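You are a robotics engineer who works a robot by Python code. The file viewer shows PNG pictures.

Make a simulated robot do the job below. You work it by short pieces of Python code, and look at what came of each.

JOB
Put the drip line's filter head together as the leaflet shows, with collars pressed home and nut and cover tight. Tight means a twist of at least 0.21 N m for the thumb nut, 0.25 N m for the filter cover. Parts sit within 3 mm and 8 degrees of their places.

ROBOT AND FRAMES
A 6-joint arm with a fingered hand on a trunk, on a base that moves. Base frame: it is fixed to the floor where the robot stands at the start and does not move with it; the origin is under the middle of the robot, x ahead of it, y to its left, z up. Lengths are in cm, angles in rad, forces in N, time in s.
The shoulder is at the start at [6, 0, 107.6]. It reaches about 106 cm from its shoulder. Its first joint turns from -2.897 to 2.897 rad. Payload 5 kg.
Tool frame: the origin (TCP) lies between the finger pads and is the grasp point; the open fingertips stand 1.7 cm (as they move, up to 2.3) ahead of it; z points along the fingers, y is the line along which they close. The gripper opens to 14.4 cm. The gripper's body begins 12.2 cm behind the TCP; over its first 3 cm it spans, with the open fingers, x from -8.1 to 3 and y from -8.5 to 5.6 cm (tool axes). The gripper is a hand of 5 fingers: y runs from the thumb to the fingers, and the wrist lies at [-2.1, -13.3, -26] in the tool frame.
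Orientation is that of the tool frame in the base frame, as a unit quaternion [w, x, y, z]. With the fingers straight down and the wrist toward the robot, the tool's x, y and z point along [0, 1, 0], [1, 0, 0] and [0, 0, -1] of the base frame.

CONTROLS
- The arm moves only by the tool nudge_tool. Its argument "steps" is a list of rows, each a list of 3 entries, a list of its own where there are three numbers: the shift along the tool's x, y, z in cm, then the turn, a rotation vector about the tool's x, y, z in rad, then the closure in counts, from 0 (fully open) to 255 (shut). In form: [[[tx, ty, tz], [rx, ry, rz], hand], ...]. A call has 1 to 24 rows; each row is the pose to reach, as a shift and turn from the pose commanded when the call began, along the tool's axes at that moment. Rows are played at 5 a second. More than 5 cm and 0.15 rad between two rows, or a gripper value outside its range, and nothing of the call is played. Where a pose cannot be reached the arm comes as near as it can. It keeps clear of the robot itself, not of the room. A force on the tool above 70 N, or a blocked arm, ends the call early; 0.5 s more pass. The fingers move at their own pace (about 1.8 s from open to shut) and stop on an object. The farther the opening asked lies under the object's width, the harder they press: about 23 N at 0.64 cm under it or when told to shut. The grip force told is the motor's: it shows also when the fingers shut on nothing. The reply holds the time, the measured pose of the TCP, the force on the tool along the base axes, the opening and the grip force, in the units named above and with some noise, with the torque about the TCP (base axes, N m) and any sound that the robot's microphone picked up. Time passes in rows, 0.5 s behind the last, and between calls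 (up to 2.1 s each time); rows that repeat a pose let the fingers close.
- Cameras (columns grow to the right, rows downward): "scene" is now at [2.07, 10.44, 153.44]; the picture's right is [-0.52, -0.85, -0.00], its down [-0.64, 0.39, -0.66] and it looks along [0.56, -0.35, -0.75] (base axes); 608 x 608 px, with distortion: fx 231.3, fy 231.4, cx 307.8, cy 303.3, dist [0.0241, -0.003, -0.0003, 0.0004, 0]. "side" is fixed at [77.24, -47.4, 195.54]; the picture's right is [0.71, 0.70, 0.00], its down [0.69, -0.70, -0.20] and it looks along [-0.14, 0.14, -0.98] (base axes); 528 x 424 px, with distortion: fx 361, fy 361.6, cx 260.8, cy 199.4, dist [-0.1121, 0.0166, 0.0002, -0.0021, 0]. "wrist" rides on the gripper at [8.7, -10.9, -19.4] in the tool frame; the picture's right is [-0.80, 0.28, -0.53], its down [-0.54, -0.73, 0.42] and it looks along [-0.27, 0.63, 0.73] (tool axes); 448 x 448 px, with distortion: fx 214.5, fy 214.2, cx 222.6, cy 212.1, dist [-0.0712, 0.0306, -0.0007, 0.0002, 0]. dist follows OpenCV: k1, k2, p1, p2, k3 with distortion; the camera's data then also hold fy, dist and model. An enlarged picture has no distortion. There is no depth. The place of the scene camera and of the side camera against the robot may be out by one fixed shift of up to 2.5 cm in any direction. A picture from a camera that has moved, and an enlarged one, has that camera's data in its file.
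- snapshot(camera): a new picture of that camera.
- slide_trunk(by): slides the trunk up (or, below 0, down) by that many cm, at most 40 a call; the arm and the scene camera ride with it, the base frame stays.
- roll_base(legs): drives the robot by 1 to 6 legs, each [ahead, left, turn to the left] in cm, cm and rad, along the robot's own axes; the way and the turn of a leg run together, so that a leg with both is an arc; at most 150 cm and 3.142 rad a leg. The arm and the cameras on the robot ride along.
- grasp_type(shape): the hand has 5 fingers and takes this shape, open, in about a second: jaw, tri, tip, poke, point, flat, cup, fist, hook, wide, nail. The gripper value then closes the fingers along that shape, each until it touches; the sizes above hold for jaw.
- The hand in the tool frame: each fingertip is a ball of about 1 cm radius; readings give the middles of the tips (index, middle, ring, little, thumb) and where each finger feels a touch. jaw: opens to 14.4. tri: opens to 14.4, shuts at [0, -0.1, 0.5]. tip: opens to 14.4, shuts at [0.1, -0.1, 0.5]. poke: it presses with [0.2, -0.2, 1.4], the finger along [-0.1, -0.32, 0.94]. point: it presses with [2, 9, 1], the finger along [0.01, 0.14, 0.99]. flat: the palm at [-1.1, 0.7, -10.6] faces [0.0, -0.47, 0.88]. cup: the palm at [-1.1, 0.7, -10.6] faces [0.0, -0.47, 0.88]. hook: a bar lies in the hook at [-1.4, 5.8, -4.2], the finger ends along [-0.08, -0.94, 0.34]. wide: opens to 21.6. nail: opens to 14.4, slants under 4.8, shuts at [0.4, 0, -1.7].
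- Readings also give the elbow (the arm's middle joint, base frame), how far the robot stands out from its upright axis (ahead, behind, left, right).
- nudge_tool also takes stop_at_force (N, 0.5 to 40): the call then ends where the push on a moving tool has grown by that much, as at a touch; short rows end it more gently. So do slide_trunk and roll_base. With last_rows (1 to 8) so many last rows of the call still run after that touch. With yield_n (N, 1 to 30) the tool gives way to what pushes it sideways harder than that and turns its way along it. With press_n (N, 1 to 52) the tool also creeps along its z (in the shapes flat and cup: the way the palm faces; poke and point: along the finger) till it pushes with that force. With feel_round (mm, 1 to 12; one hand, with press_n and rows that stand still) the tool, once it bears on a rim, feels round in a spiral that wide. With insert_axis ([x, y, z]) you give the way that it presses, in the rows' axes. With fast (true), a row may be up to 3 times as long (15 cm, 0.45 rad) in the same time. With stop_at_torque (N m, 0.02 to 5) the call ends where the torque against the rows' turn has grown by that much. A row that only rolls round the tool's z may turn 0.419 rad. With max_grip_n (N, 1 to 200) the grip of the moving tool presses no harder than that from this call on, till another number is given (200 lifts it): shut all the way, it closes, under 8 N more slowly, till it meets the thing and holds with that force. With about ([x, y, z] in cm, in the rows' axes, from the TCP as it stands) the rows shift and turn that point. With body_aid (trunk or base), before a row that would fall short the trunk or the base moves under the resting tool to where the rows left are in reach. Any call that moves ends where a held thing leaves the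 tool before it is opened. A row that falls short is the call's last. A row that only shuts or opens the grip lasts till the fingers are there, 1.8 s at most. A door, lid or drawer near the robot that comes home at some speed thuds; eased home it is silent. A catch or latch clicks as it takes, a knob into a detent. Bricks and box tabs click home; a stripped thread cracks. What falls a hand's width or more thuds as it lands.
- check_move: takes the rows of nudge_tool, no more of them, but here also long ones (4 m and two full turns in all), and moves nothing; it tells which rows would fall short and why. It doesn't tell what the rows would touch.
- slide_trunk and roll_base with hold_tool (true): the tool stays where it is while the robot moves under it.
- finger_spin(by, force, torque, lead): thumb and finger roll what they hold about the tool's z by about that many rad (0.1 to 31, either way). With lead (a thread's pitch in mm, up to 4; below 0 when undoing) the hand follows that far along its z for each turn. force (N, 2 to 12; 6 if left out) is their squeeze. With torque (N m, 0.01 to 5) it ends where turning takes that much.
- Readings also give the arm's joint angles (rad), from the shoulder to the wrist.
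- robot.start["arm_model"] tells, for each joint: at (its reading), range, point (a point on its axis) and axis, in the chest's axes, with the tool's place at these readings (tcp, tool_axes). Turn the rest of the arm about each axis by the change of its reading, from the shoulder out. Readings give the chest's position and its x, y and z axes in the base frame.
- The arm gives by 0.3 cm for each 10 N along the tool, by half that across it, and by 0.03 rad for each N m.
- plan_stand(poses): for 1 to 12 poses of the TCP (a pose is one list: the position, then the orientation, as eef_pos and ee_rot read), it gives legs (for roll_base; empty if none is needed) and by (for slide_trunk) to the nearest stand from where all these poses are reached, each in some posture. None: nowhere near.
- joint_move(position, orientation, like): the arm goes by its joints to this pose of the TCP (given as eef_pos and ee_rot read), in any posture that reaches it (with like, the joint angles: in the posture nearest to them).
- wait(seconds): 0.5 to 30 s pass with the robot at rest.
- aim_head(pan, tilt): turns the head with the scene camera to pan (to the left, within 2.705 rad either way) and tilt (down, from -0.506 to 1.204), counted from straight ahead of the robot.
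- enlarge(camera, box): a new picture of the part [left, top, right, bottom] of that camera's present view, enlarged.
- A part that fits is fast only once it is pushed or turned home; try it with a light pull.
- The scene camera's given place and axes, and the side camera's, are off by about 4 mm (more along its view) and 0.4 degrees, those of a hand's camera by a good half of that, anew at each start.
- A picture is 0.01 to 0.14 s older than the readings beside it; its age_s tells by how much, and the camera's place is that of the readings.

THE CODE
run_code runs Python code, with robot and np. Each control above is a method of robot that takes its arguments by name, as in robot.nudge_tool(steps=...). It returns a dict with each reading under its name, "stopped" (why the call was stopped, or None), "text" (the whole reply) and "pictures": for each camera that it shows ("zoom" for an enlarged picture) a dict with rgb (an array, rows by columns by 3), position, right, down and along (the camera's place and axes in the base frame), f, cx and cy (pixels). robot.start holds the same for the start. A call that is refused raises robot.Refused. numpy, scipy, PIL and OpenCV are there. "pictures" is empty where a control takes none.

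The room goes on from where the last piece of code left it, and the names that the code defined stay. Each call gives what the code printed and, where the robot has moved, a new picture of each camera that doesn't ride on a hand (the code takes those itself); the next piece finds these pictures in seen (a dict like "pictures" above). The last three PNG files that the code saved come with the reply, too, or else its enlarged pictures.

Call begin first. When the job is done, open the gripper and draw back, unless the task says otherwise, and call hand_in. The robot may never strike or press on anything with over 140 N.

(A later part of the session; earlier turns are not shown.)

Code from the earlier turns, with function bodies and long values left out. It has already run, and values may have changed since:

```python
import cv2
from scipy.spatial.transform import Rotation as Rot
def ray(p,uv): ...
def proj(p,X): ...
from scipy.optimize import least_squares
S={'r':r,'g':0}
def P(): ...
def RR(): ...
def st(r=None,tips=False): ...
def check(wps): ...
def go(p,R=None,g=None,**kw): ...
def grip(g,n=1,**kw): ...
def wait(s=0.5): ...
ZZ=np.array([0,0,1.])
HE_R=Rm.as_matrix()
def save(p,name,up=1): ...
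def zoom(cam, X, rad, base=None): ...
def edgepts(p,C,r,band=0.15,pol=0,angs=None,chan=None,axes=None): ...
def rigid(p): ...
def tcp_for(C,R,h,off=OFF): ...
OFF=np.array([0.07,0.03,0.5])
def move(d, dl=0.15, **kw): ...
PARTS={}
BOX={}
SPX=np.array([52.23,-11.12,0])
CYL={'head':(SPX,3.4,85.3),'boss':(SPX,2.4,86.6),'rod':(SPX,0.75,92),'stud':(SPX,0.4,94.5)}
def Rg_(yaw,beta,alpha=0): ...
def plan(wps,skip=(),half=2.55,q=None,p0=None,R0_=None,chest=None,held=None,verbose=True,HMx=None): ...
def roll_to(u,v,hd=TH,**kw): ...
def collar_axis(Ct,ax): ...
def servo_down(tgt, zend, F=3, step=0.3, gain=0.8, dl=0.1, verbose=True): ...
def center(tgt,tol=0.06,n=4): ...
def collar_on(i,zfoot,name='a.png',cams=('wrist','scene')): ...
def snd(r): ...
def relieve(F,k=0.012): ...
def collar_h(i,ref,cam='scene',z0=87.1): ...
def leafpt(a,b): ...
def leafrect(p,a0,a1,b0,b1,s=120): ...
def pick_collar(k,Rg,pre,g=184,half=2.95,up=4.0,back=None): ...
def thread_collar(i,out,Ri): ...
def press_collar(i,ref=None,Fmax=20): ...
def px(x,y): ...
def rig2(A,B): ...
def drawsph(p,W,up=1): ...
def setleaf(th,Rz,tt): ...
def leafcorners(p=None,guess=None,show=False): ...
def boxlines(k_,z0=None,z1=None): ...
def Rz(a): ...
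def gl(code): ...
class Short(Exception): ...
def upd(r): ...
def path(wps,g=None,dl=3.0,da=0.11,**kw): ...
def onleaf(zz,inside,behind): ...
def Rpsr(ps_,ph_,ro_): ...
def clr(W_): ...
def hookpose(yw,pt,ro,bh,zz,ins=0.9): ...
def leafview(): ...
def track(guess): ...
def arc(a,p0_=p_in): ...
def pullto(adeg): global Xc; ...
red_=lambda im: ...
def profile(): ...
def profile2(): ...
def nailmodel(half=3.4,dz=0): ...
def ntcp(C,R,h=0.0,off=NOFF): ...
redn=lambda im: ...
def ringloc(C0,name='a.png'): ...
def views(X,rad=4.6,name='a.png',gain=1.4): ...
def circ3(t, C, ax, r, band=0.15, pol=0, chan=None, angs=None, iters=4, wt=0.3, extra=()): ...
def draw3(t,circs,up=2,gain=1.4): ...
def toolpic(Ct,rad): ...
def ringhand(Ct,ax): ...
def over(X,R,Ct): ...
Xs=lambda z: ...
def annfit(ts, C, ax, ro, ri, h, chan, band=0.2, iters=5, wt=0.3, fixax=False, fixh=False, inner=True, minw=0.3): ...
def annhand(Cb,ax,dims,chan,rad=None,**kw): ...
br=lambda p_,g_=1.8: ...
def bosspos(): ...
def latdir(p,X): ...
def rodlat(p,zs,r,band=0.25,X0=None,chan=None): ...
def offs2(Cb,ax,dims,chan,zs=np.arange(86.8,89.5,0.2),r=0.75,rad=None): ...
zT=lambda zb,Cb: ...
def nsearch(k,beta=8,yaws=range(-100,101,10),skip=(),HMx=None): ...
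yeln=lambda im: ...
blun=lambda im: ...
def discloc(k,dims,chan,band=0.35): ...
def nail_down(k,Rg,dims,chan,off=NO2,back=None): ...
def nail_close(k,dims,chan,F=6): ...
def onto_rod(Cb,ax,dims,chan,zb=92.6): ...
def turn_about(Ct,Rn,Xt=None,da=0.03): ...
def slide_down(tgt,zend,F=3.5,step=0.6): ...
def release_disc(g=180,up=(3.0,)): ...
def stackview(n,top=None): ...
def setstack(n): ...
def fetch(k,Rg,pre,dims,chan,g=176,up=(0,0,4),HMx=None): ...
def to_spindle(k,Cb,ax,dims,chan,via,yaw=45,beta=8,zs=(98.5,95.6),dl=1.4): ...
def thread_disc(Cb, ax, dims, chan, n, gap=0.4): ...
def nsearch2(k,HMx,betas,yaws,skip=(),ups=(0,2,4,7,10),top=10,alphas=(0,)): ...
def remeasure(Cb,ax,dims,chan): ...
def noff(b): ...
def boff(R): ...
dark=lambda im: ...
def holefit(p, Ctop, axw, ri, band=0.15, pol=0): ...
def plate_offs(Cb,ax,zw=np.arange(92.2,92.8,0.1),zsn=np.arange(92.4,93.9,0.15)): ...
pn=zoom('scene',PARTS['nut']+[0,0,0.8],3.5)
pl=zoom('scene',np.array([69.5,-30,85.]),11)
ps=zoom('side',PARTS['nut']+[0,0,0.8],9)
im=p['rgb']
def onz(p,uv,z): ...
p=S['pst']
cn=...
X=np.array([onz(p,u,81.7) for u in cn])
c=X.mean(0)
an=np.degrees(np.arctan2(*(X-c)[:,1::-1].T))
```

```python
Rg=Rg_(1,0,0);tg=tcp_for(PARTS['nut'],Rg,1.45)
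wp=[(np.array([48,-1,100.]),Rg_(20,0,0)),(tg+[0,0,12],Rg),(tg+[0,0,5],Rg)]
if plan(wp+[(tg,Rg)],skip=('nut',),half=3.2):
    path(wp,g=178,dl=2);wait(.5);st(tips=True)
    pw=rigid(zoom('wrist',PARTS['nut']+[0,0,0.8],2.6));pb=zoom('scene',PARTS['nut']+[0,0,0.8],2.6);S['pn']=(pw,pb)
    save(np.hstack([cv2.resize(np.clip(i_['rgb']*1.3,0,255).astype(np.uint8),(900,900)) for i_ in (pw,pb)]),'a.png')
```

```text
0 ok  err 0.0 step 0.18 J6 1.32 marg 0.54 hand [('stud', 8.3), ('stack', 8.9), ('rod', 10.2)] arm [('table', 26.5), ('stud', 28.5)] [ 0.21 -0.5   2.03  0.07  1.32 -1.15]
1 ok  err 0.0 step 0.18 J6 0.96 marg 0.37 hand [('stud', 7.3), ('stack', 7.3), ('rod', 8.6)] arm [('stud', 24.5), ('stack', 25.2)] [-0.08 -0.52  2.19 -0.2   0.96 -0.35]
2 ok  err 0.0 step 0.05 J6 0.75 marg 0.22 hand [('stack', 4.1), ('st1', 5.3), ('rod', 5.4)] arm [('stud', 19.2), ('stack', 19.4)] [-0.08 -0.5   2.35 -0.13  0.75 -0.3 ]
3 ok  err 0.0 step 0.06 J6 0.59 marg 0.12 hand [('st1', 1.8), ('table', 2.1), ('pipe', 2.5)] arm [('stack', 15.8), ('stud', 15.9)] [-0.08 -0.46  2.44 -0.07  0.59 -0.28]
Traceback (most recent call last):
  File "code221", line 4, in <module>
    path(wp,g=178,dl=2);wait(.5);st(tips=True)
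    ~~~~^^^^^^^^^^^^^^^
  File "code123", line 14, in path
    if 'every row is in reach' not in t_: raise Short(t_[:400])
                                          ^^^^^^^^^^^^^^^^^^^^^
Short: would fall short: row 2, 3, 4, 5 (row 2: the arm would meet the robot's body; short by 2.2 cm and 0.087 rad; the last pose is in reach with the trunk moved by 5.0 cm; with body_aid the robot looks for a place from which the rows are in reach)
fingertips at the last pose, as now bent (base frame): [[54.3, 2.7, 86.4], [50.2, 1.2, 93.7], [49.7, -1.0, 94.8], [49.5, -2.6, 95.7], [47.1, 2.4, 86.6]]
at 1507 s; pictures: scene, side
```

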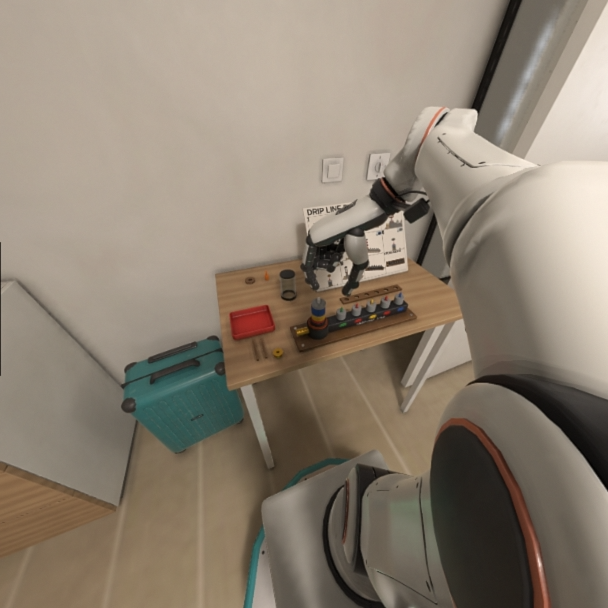

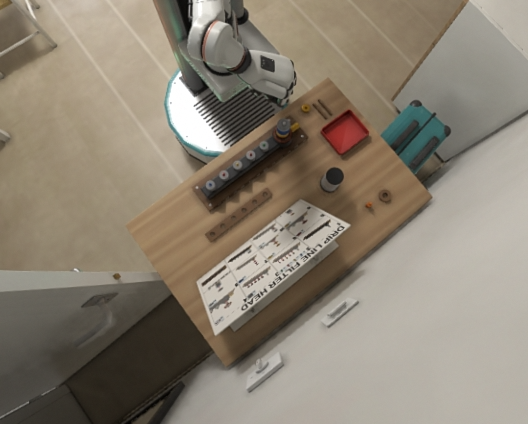

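```python
roll_to(-2,2.5)
wp=[(np.array([48,-1,100.]),Rg_(20,0,0)),(tg+[0,0,12],Rg),(tg+[0,0,5],Rg)]
print(check(wp+[(tg,Rg)]))
if plan(wp+[(tg,Rg)],skip=('nut',),half=3.2):
    path(wp,g=178,dl=2);wait(.5);st(tips=True)
    pw=rigid(zoom('wrist',PARTS['nut']+[0,0,0.8],2.6));pb=zoom('scene',PARTS['nut']+[0,0,0.8],2.6);S['pn']=(pw,pb)
    save(np.hstack([cv2.resize(np.clip(i_['rgb']*1.3,0,255).astype(np.uint8),(900,900)) for i_ in (pw,pb)]),'a.png')
```

```text
[-1.89, 2.71, -0.127] [-2.227  2.441  0.   ] None [-1.82, 2.84, 87.55]
every row is in reach
fingertips at the last pose, as now bent (base frame): [[54.0, 2.5, 81.6], [49.9, 1.0, 88.8], [49.5, -1.2, 89.9], [49.3, -2.8, 90.8], [46.8, 2.3, 81.7]]
0 ok  err 0.0 step 0.15 J6 1.25 marg 0.66 hand [('stack', 10.0), ('stud', 10.1), ('rod', 11.3)] arm [('stud', 28.5), ('stack', 29.5)] [ 0.17 -0.33  1.9   0.08  1.25 -1.11]
1 ok  err 0.0 step 0.17 J6 0.91 marg 0.51 hand [('stud', 7.3), ('stack', 7.3), ('rod', 8.6)] arm [('stud', 24.5), ('stack', 25.2)] [-0.06 -0.34  2.06 -0.17  0.91 -0.35]
2 ok  err 0.0 step 0.05 J6 0.70 marg 0.36 hand [('stack', 4.1), ('st1', 5.3), ('rod', 5.4)] arm [('stud', 19.2), ('stack', 19.4)] [-0.06 -0.31  2.2  -0.09  0.7  -0.32]
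3 ok  err 0.0 step 0.05 J6 0.54 marg 0.27 hand [('st1', 1.8), ('table', 2.1), ('pipe', 2.5)] arm [('stack', 15.8), ('stud', 15.9)] [-0.06 -0.26  2.29 -0.03  0.54 -0.3 ]
t 1512.3 p [50.32, 2.39, 87.13] q [0.001, 0.7, 0.714, 0.0] F [-0.29, -0.04, -0.27] T [-0.01, 0.01, -0.03] w 4.54 gf 0.1 stop None
    tips [[0.07, 3.2, 0.55], [-1.21, -0.45, -6.71], [-3.55, -1.01, -7.78], [-5.06, -1.18, -8.77], [0.04, -3.39, 0.39]] J [-0.065, -0.312, 0.0, 2.208, -0.094, 0.696, -0.319]
Traceback (most recent call last):
  File "code18", line 19, in zoom
    b=base if base is not None else look(cam)
                                    ~~~~^^^^^
  File "code18", line 16, in look
    def look(cam='wrist'): return fix(robot.snapshot(camera=cam)['pictures'][cam],cam)
                                  ~~~^^^^^^^^^^^^^^^^^^^^^^^^^^^^^^^^^^^^^^^^^^^^^^^^^
  File "code18", line 8, in fix
    c=dict(cam=p,p=P(),R=RR());o=corr(camfrom(c,AL if al is None else al),HX)
                                      ~~~~~~~^^^^^^^^^^^^^^^^^^^^^^^^^^^^
  File "code17", line 5, in camfrom
    cam=dict(c['cam']);R2=c['R']@Rm.as_matrix();R1=camR(cam)
                                 ^^^^^^^^^^^^
AttributeError: 'numpy.ndarray' object has no attribute 'as_matrix'
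at 1512 s; pictures: scene, side
```

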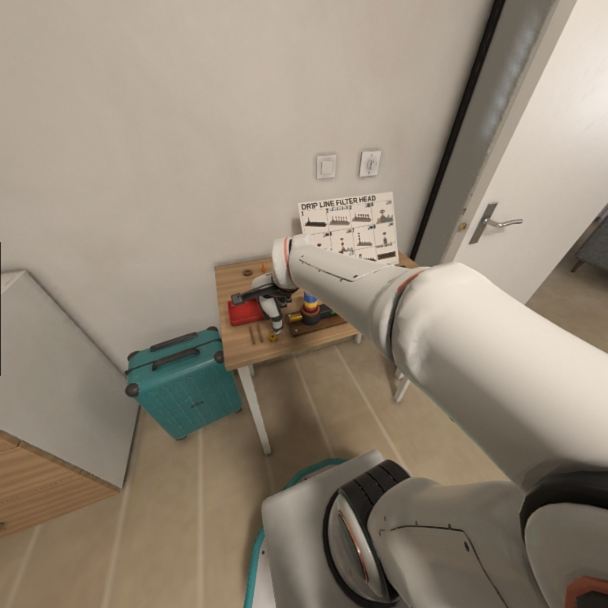

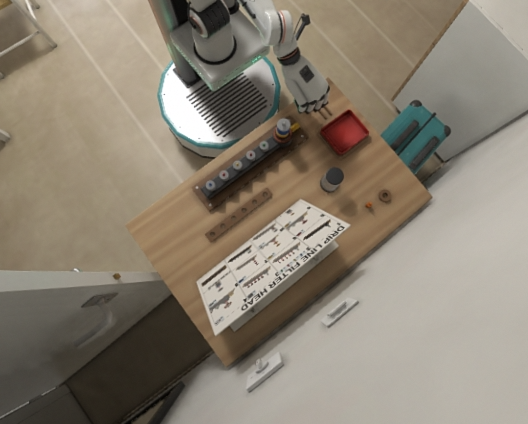

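```python
import linecache,re
Rm=Rot.from_matrix(HE_R)
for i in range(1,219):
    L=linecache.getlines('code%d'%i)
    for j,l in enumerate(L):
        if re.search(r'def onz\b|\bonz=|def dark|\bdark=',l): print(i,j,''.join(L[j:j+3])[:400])
pw=rigid(zoom('wrist',PARTS['nut']+[0,0,0.8],2.6));pb=zoom('scene',PARTS['nut']+[0,0,0.8],2.6);S['pn']=(pw,pb)
save(np.hstack([cv2.resize(np.clip(i_['rgb']*1.3,0,255).astype(np.uint8),(896,896)) for i_ in (pw,pb)]),'a.png')
```

```text
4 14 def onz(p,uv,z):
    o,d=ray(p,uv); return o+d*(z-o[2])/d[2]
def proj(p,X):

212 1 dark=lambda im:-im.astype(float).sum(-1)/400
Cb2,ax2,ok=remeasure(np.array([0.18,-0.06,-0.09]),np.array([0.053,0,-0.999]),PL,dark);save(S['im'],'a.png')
at 1512 s; pictures: a.png
```

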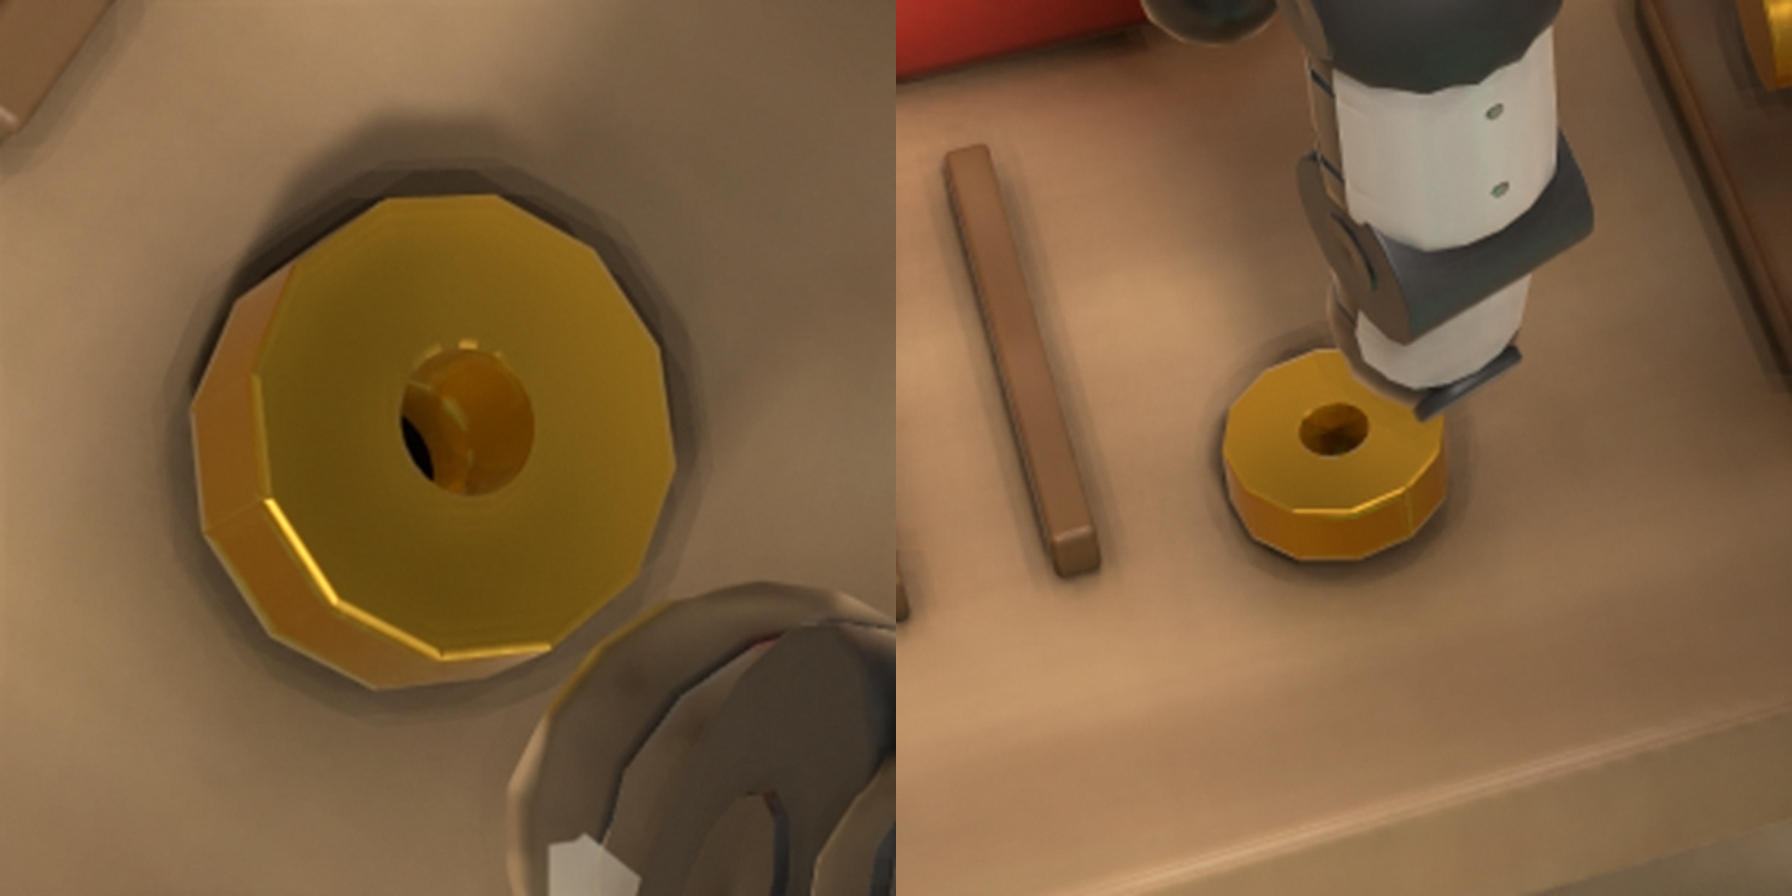

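```python
wt_=(np.array([(386,198),(495,195),(592,248),(660,347),(676,465),(638,575),(549,650),(440,657),(333,603),(267,500),(255,378),(296,263)])+.5)/2-.5
wb_=(np.array([(237,299),(191,410),(204,533),(271,636),(379,689)])+.5)/2-.5
sc_=lambda a:(np.array(a)-[896,0]+.5)*608/896-.5
st_=sc_([(1294,512),(1354,512),(1408,488),(1440,452),(1224,448),(1246,490),(1232,405),(1266,369),(1320,350)]);sb_=sc_([(1297,560),(1357,560),(1410,536),(1445,497),(1250,537)])
def nres(x,sets):
    o=[]
    for p_,uv,k in sets:
        Xk=np.array([onz(p_,u,x[2]-k*x[5]) for u in uv])[:,:2];aa=x[4]+np.arange(12)*np.pi/6;V_=x[:2]+x[3]*np.c_[np.cos(aa),np.sin(aa)]
        for q_ in Xk: dd=q_-V_;o+=list(dd[np.linalg.norm(dd,axis=1).argmin()])
    return np.array(o)
pw,pb=S['pn'];s=least_squares(nres,[50.3,2.6,81.5,1.4,np.radians(-14),0.95],args=([(pw,wt_,0),(pw,wb_,1),(pb,st_,0),(pb,sb_,1)],));print(s.x,np.degrees(s.x[4]),np.abs(s.fun).mean())
for z in (81.3,81.4,81.5,81.6,81.7):
    for p_,a,b in ((pw,wt_,wb_),(pb,st_,sb_)):
        s=least_squares(lambda y:nres(np.r_[y[:2],z,y[2:]],[(p_,a,0),(p_,b,1)]),[50.3,2.6,1.4,np.radians(-14),0.95]);print(z,s.x.round(3),np.abs(s.fun).mean().round(3),end=' | ')
    print()
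```

```text
[50.341  2.703 81.402  1.396 -0.217  0.881] -12.431815473235421 0.015007237721531692
81.3 [50.384  2.68   1.399 -0.214  0.889] 0.008 | 81.3 [50.433  2.663  1.405 -0.223  0.879] 0.018 | 
81.4 [50.34   2.712  1.393 -0.214  0.886] 0.008 | 81.4 [50.344  2.686  1.402 -0.223  0.877] 0.018 | 
81.5 [50.297  2.745  1.388 -0.214  0.882] 0.008 | 81.5 [50.255  2.71   1.399 -0.223  0.875] 0.018 | 
81.6 [50.253  2.778  1.382 -0.214  0.879] 0.008 | 81.6 [50.166  2.733  1.397 -0.223  0.874] 0.018 | 
81.7 [50.209  2.81   1.377 -0.214  0.875] 0.008 | 81.7 [50.077  2.757  1.394 -0.223  0.872] 0.018 |
at 1512 s; pictures: none, as the robot has not moved
```

```python
PARTS['nut']=np.array([50.34,2.70,80.02]);Rg=Rg_(2.6,0,0)
def nutloc(C,axw=ZZ,cam='wrist',rad=2.6,p=None):
    # C: centre of the top face; hole rim and outline
    if p is None:
        p=zoom(cam,np.array(C)-axw*0.5,rad);p=rigid(p) if cam=='wrist' else p
    Cb_,a_,e=annfit(p,np.array(C)-axw*0.88,axw,1.37,0.43,0.88,yeln,band=0.3,fixax=True,fixh=True,inner=False)
    Ch,rh,er,n=holefit(p,Cb_+a_*0.88,a_,0.42,band=0.12);print('  nut top',Cb_+a_*0.88,e,'hole',Ch,round(rh,3),er,n)
    S['im']=draw3(p,[(Cb_,a_,1.37),(Cb_+a_*0.88,a_,1.37),(Ch,a_,rh)],gain=1.4);return Cb_+a_*0.88,Ch
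tg=tcp_for(PARTS['nut'],Rg,1.35,np.array([0.05,-0.03,0.5]))
r=go(tg+[0,0,1.8],Rg,g=182,dl=0.6,stop_at_force=3);wait(.5)
Ct,Ch=nutloc(PARTS['nut']+[0,0,1.38]);PARTS['nut']=np.r_[Ct[:2],80.02];im0=S['im']
tg=tcp_for(PARTS['nut'],RR(),1.35,np.array([0.05,-0.03,0.5]));center(tg,tol=0.08)
s_=servo_down(tg,tg[2]-0.3,F=2.5,step=0.45,dl=0.15);wait(.5);st(tips=True);print(P()-tg)
Ct,Ch=nutloc(PARTS['nut']+[0,0,1.38]);print('in tool',RR().T@(Ct-P()))
save(np.hstack([im0,S['im']]),'a.png')
```

```text
nut top [50.448  2.784 81.4  ] (0.025, 86, 0.79) hole [50.45   2.773 81.4  ] 0.44 0.004 59
   z 83.19 xy [0.03 0.12] F [-1.3, -0.7, -0.2] 
   z 82.83 xy [ 0.06 -0.08] F [0.2, -0.2, -0.7] 
   z 82.26 xy [-0.08 -0.05] F [-0.7, -0.3, 0.7] 
   z 81.83 xy [0.02 0.06] F [0.5, -0.1, 0.4] 
   z 81.76 xy [0.06 0.08] F [1.5, -0.7, 1.8] STOP
t 1522.1 p [50.53, 2.79, 81.76] q [0.0, 0.694, 0.72, 0.003] F [0.13, 0.07, 2.66] T [0.0, 0.02, 0.03] w 4.04 gf 0.1 stop None
    {'touch': [[0.45, 3.35, 1.72], None, None, None, [0.5, -3.65, 1.8]]}
    tips [[0.0, 3.12, 0.54], [-1.15, -0.61, -6.71], [-3.46, -0.99, -7.96], [-5.22, -1.21, -8.85], [-0.04, -3.22, 0.41]] J [-0.065, -0.26, 0.0, 2.299, 0.014, 0.531, -0.346]
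[ 0.053  0.056 -0.11 ]
  nut top [50.424  2.742 81.4  ] (0.024, 85, 0.68) hole [50.455  2.727 81.4  ] 0.433 0.003 49
in tool [-0.045 -0.109  0.359]
at 1522 s; pictures: scene, side, a.png
```

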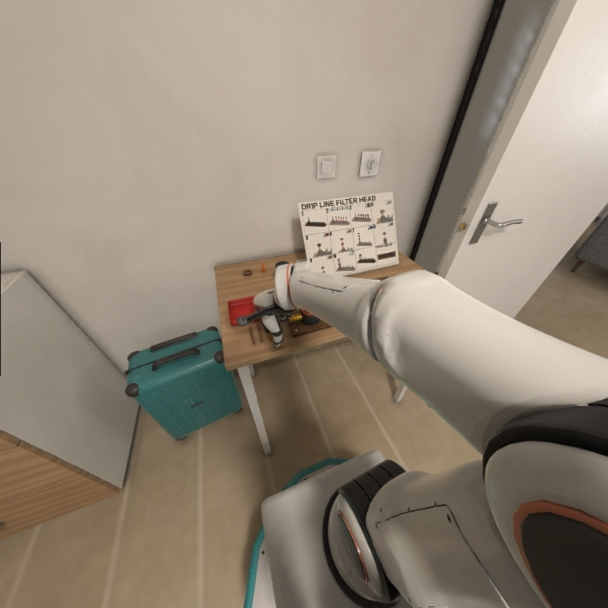

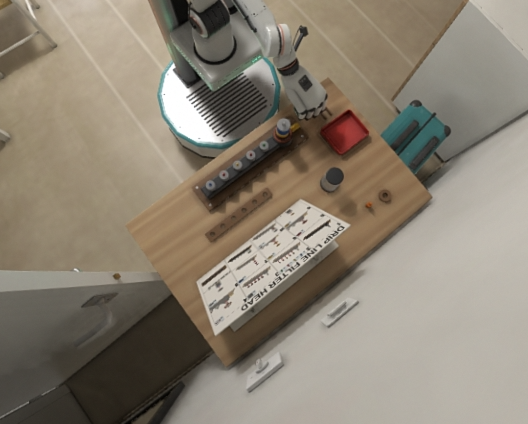

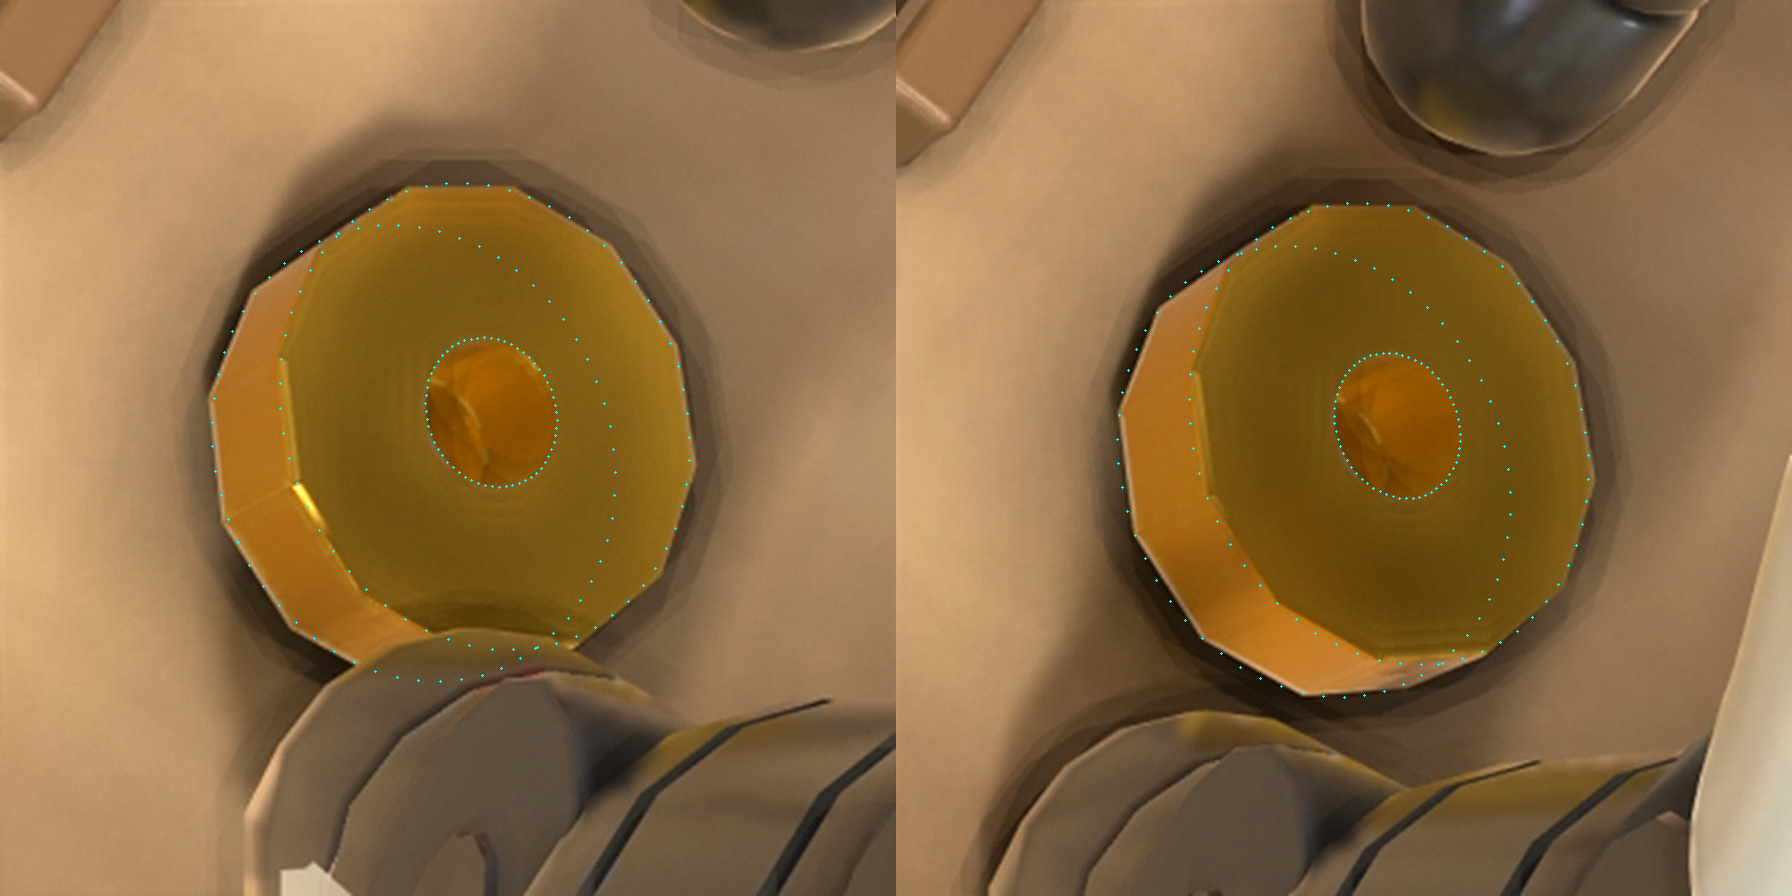

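```python
move(RR()@np.array([-0.07,-0.06,-0.06]),dl=0.15);wait(.5);st()
grip(200,2);r=grip(255,5,max_grip_n=7);wait(.5);st(tips=True)
Ct,Ch=nutloc(PARTS['nut']+[0,0,1.38]);Cn=RR().T@(Ch-P());print('in tool',Cn);im0=S['im']
move([0,0,2],dl=0.3);wait(1);st()
Ct,Ch=nutloc(P()+RR()@Cn);print('in tool',RR().T@(Ch-P()))
save(np.hstack([im0,S['im']]),'a.png')
```

```text
t 1523.3 p [50.43, 2.74, 81.79] q [0.0, 0.694, 0.72, 0.003] F [-0.75, -0.28, 1.72] T [0.03, -0.02, 0.03] w 4.0 gf 0.0 stop None
    {'touch': [[0.48, 3.26, 1.75], None, None, None, [0.47, -3.69, 1.78]]}
t 1526.2 p [50.43, 2.75, 81.77] q [0.0, 0.694, 0.72, 0.002] F [-0.58, 0.55, 0.71] T [-0.01, 0.02, 0.03] w 2.81 gf 6.4 stop None
    {'touch': [[-0.12, 1.44, 0.45], None, None, None, [-0.16, -1.36, 0.33]]}
    tips [[0.07, 2.08, 0.5], [-1.31, -0.19, -8.28], [-3.54, -0.58, -9.35], [-5.38, -0.79, -10.02], [0.01, -2.28, 0.46]] J [-0.063, -0.26, 0.0, 2.299, 0.014, 0.532, -0.347]
  nut top [50.389  2.718 81.4  ] (0.022, 66, 0.67) hole [50.418  2.703 81.4  ] 0.435 0.003 51
in tool [-0.048 -0.015  0.37 ]
t 1529.1 p [50.46, 2.6, 83.82] q [0.0, 0.694, 0.72, 0.003] F [0.11, -0.18, -0.71] T [0.0, 0.0, -0.04] w 2.8 gf 6.9 stop None
    {'touch': [[-0.12, 1.45, 0.46], None, None, None, [-0.03, -1.42, 0.48]]}
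  nut top [50.417  2.542 83.45 ] (0.027, 63, 0.78) hole [50.428  2.547 83.45 ] 0.439 0.005 58
in tool [-0.053 -0.035  0.37 ]
at 1529 s; pictures: scene, side, a.png
```

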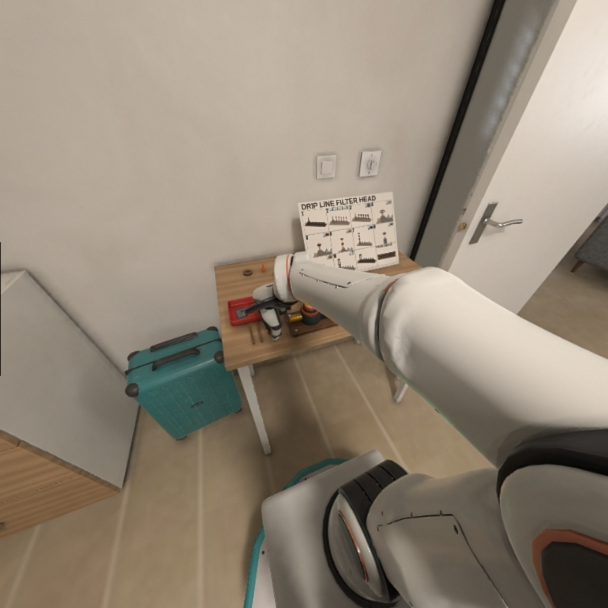

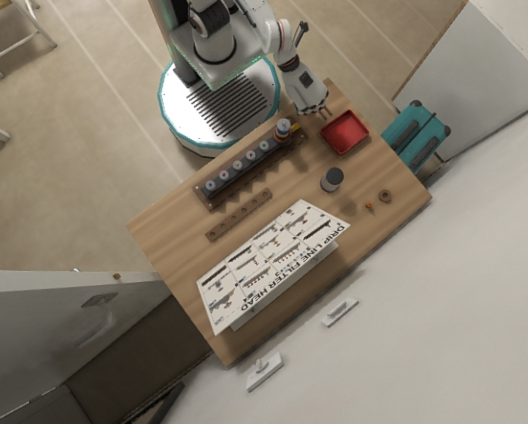

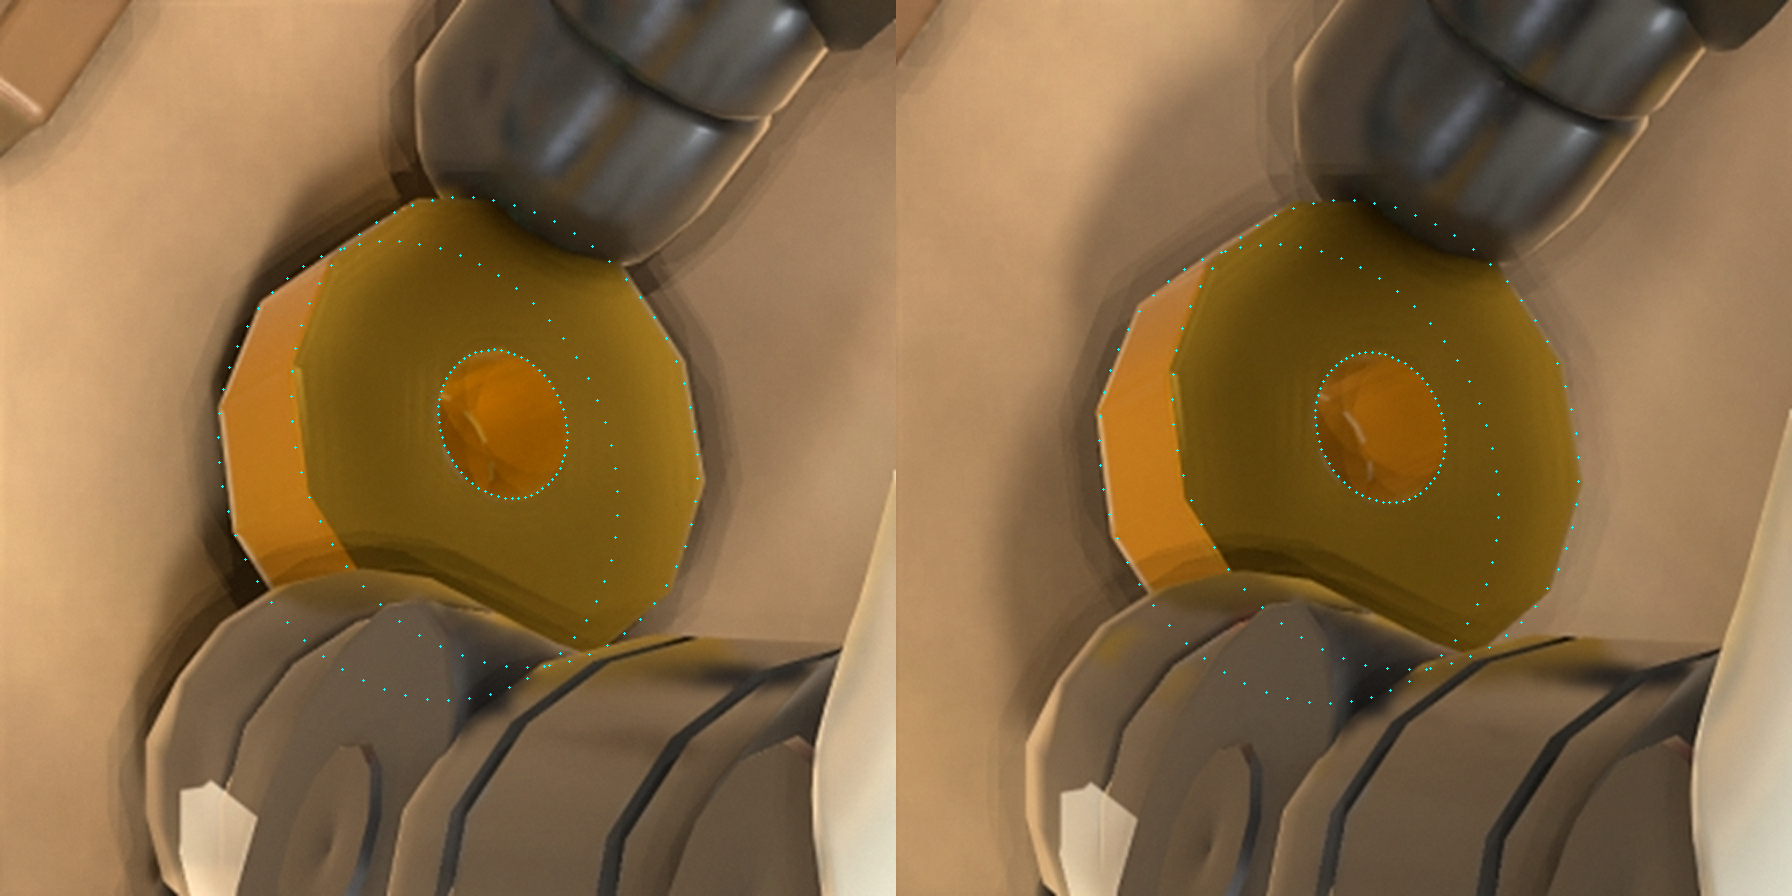

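```python
CYL.pop('nut',None);Cn=np.array([-0.05,-0.03,0.37]);axn=RR().T@ZZ;print(axn)
Ri=Rg_(45,0,0);held=np.array([[0,0,0.8,1.4]])
wp=[(P()+[0,0,8],RR()),(np.array([49,0,100.]),Rg_(20,0,0)),(np.array([45,-9,101.]),Ri)]
if plan(wp,half=2.3,held=held):
    path(wp,dl=1.6,da=0.07);roll_to(6,2.5)
    wp=[(over(Xs(101),Ri,Cn),Ri),(over(Xs(97.9),Ri,Cn),Ri)]
    if plan(wp,half=2.3,held=held):
        path(wp,dl=1.0);wait(1);st();views(Xs(95.5),3.6)
```

```text
[ 0.004  0.004 -1.   ]
0 ok  err 0.0 step 0.06 J6 0.66 marg 0.33 hand [('st1', 4.0), ('stack', 4.2), ('pipe', 5.0)] arm [('stud', 18.3), ('stack', 18.5)] [-0.05 -0.33  2.11 -0.11  0.84 -0.38]
1 ok  err 0.0 step 0.16 J6 0.90 marg 0.49 hand [('stack', 6.9), ('stud', 6.9), ('rod', 8.2)] arm [('stud', 23.7), ('stack', 24.4)] [ 0.13 -0.3   1.89  0.07  1.23 -1.06]
2 ok  err 0.0 step 0.17 J6 1.30 marg 0.70 hand [('stud', 7.6), ('stack', 7.8), ('rod', 9.1)] arm [('stud', 28.2), ('stack', 29.3)] [ 0.47 -0.15  1.72  0.1   1.75 -1.96]
[5.96, 1.96, -0.127] [5.654 2.72  0.   ] None [6.48, 1.68, 87.53]
0 ok  err 0.0 step 0.04 J6 1.79 marg 0.84 hand [('stud', 4.7), ('stack', 6.5), ('rod', 7.2)] arm [('table', 24.3), ('plateB', 27.7)] [ 0.5  -0.16  1.72  0.08  1.79 -2.  ]
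1 ok  err 0.0 step 0.04 J6 1.71 marg 0.76 hand [('stud', 1.6), ('stack', 3.4), ('rod', 4.1)] arm [('table', 24.3), ('stud', 25.7)] [ 0.5  -0.17  1.8   0.12  1.71 -2.01]
t 1537.0 p [52.22, -10.93, 98.41] q [-0.001, 0.381, 0.925, 0.0] F [-0.28, 0.22, -0.7] T [0.01, -0.01, 0.02] w 2.66 gf 3.7 stop None
    {'touch': [[-0.08, 1.41, 0.52], None, None, None, [-0.13, -1.35, 0.45]]}
at 1537 s; pictures: scene, side, a.png
```

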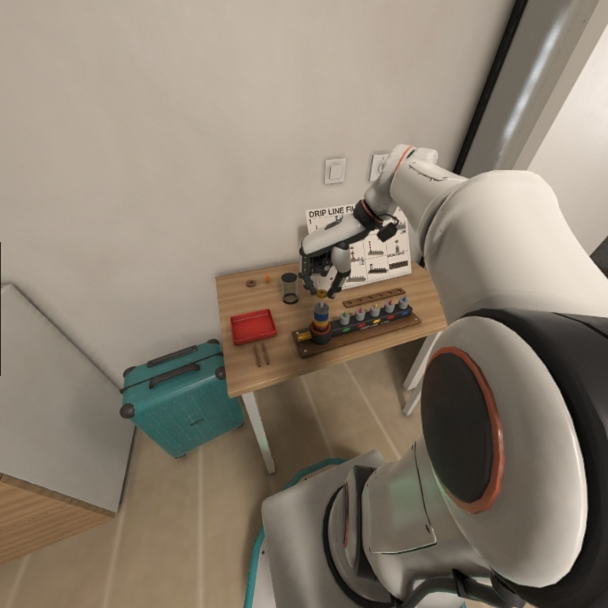

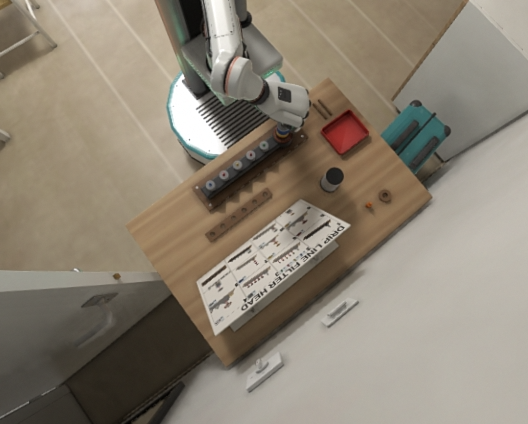

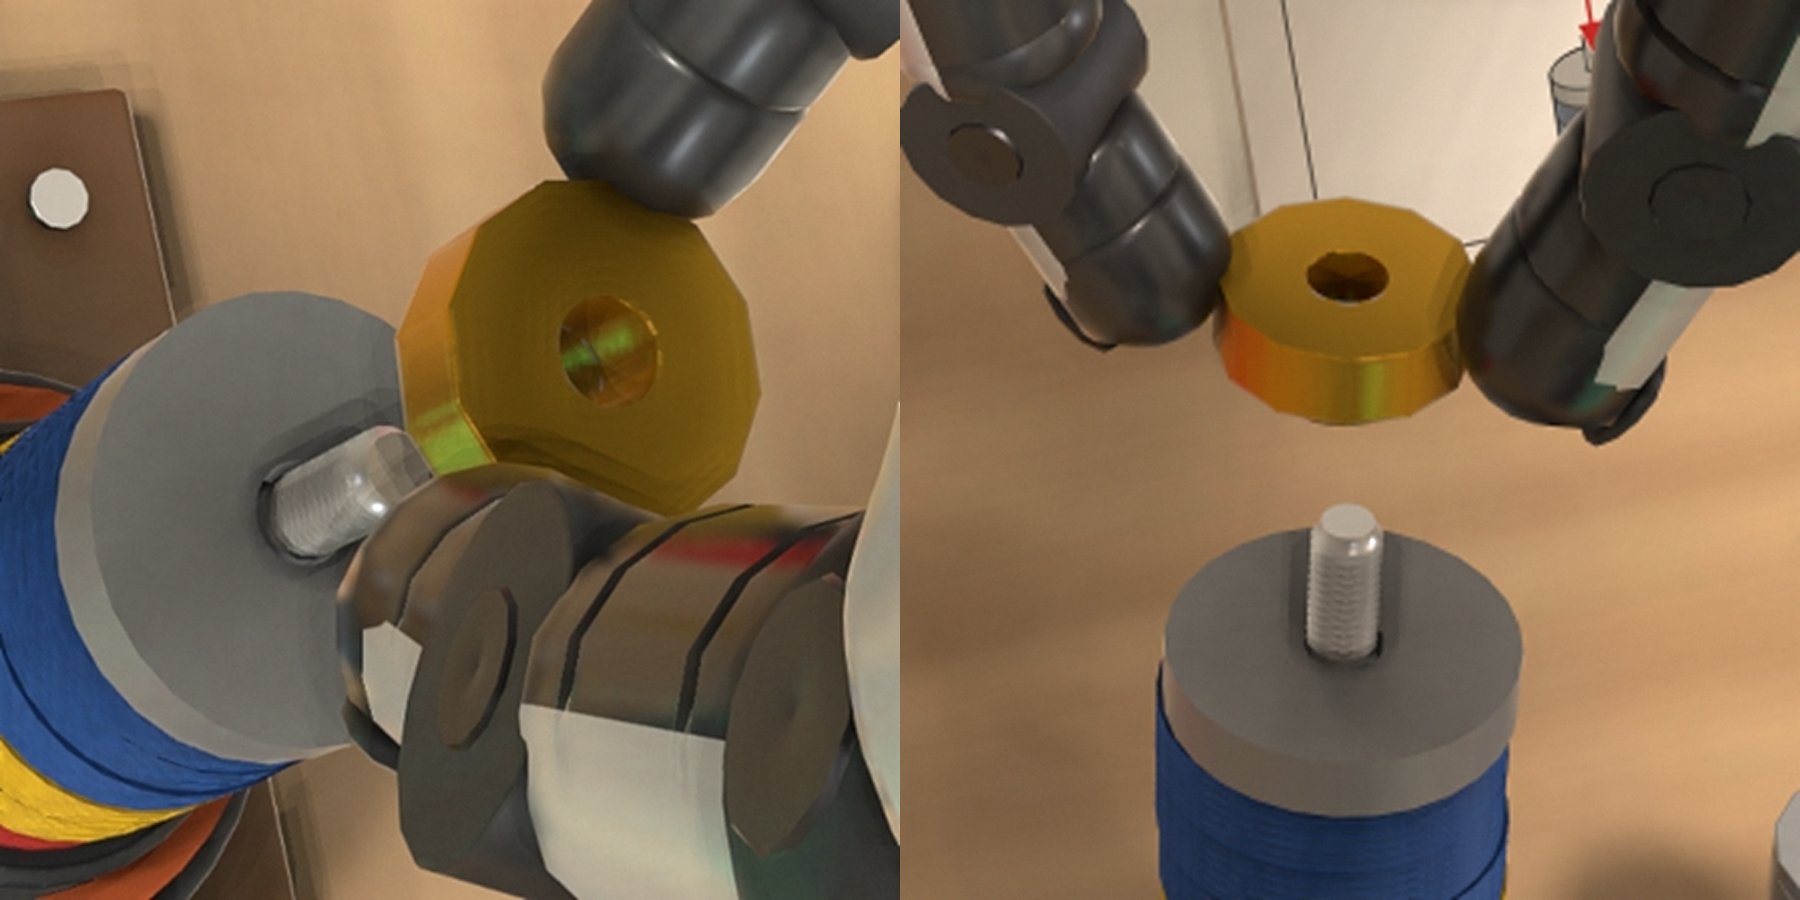

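```python
from scipy.spatial import ConvexHull
from scipy.ndimage import gaussian_filter1d
def nutverts(x):
    R_=Rot.from_rotvec([-x[4],x[3],0]).as_matrix()@Rz(x[5]);aa=np.arange(12)*np.pi/6;ring=1.395*np.c_[np.cos(aa),np.sin(aa),0*aa]
    return x[:3]+np.vstack([ring,ring-[0,0,0.885]])@R_.T,R_
def nutfit(p,x0,wz=1.0,wt=0.3,iters=(14,8,5,3,3),scan=True):
    img=cv2.GaussianBlur(p['rgb'].astype(np.float32),(0,0),0.8);sat=(img[...,0]-img[...,2])/(img[...,0]+img[...,2]+6)*255;best=None
    for ph in ((0,0.13,0.26,0.39) if scan else (0,)):
        x=np.array(x0,float);x[5]+=ph;xp=x.copy()
        for w in iters:
            V_,R_=nutverts(x);uv=proj(p,V_);hv=ConvexHull(uv).vertices;M=[]
            for a,b in zip(hv,np.roll(hv,-1)):
                d=uv[b]-uv[a];L=np.linalg.norm(d);n=np.array([d[1],-d[0]])/L
                for t in np.linspace(0.15,0.85,max(2,int(L/6))):
                    ss=np.linspace(-w,w,4*w+1);q=(uv[a]+t*d+ss[:,None]*n).astype(np.float32);v=cv2.remap(sat,q[None,:,0],q[None,:,1],cv2.INTER_LINEAR)[0];dv=-gaussian_filter1d(v,1.2,order=1,mode='nearest');i=dv.argmax()
                    if 0<i<len(ss)-1 and dv[i]>3: M.append((a,b,q[i]))
            if len(M)<12: break
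            ia=np.array([m[0] for m in M]);ib=np.array([m[1] for m in M]);q=np.array([m[2] for m in M]);ppc=p['f']/np.linalg.norm(x[:3]-p['position'])
            eh=edgepts(p,x[:3],0.435,min(0.2,max(0.07,w/ppc)),0,np.arange(0,360,10),None,axes=(R_[:,0],R_[:,1]));Dh=np.array([ray(p,u)[1] for u in eh]);o=np.array(p['position'])
            def f(y):
                V2,R2=nutverts(y);u=proj(p,V2);d=u[ib]-u[ia];e=(d[:,1]*(q-u[ia])[:,0]-d[:,0]*(q-u[ia])[:,1])/np.linalg.norm(d,axis=1)/ppc
                a=R2[:,2];Xh=o+Dh*(((y[:3]-o)@a)/(Dh@a))[:,None];e=np.r_[e,np.linalg.norm(Xh-y[:3],axis=1)-0.435]
                return np.r_[np.sign(e)*0.012*np.sqrt(np.log1p((e/0.012)**2)),(y[2]-xp[2])*0.1*wz,(y[3:5]-xp[3:5])*0.1*wt]
            s=least_squares(f,x);x=s.x
        if len(M)<12: continue
        sc=(np.abs(s.fun[:-3])<0.012).sum()
        if best is None or sc>best[0]: best=(sc,x,len(s.fun)-3)
    sc,x,n=best;V_,R_=nutverts(x);S['im']=draw3(p,[(x[:3],R_[:,2],0.435)],gain=1.4,up=2);up=S['im'].shape[0]/p['rgb'].shape[0]
    for u in (proj(p,V_)+.5)*up-.5: cv2.circle(S['im'],(int(u[0]),int(u[1])),3,(255,0,255),-1)
    return x,(int(sc),n)
def nut_offs(Cn,zw=np.arange(93.0,93.7,0.1),zsn=np.arange(93.0,93.9,0.1)):
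    Cw=P()+RR()@Cn;A=[];b=[];ims=[];out={}
    for cam,zs in (('wrist',zw),('scene',zsn)):
        p=zoom(cam,(Cw+Xs(93.5))/2,3.4);p=rigid(p) if cam=='wrist' else p
        x,e=nutfit(p,np.r_[Cw,0,0,0]);Bt=x[:3]-1.38*nutverts(x)[1][:,2]
        if zs is None: l=latdir(p,SPX);m=S['m_'+cam];hw=sd=0
        else: m,hw,sd,l=rodlat(p,zs,0.39,band=0.2);S['m_'+cam]=m
        d=(Bt-SPX)@l-m;A.append(l[:2]);b.append(d);out[cam]=x
        print(' ',cam,'lat bottom %.3f top %.3f'%(d,(x[:3]-SPX)@l-m),'dir',l[:2].round(2),'stud %.3f hw %.3f sd %.3f'%(m,hw,sd),'top',x[:3],'tilt',x[3:5].round(3),'phase %.1f'%(np.degrees(x[5])%30),e)
        ims.append(cv2.resize(S['im'],(950,950)))
    S['im']=np.hstack(ims);S['no']=out;d=np.linalg.solve(np.array(A),np.array(b));print('  offset',d,'by hand',(Cw-SPX)[:2]);return d
d=nut_offs(Cn);save(S['im'],'a.png');print(RR().T@(S['no']['wrist'][:3]-P()))
```

```text
wrist lat bottom 0.107 top 0.115 dir [-0.1  1. ] stud 0.016 hw 0.430 sd 0.019 top [ 52.448 -10.967  97.741] tilt [-0.007  0.005] phase 29.3 (88, 110)
  scene lat bottom 0.140 top 0.123 dir [0.53 0.85] stud -0.006 hw 0.386 sd 0.002 top [ 52.468 -11.13   97.616] tilt [ 0.002 -0.015] phase 0.6 (92, 111)
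  offset [0.079 0.115] by hand [0.004 0.134]
[-0.189  0.135  0.668]
at 1537 s; pictures: a.png
```

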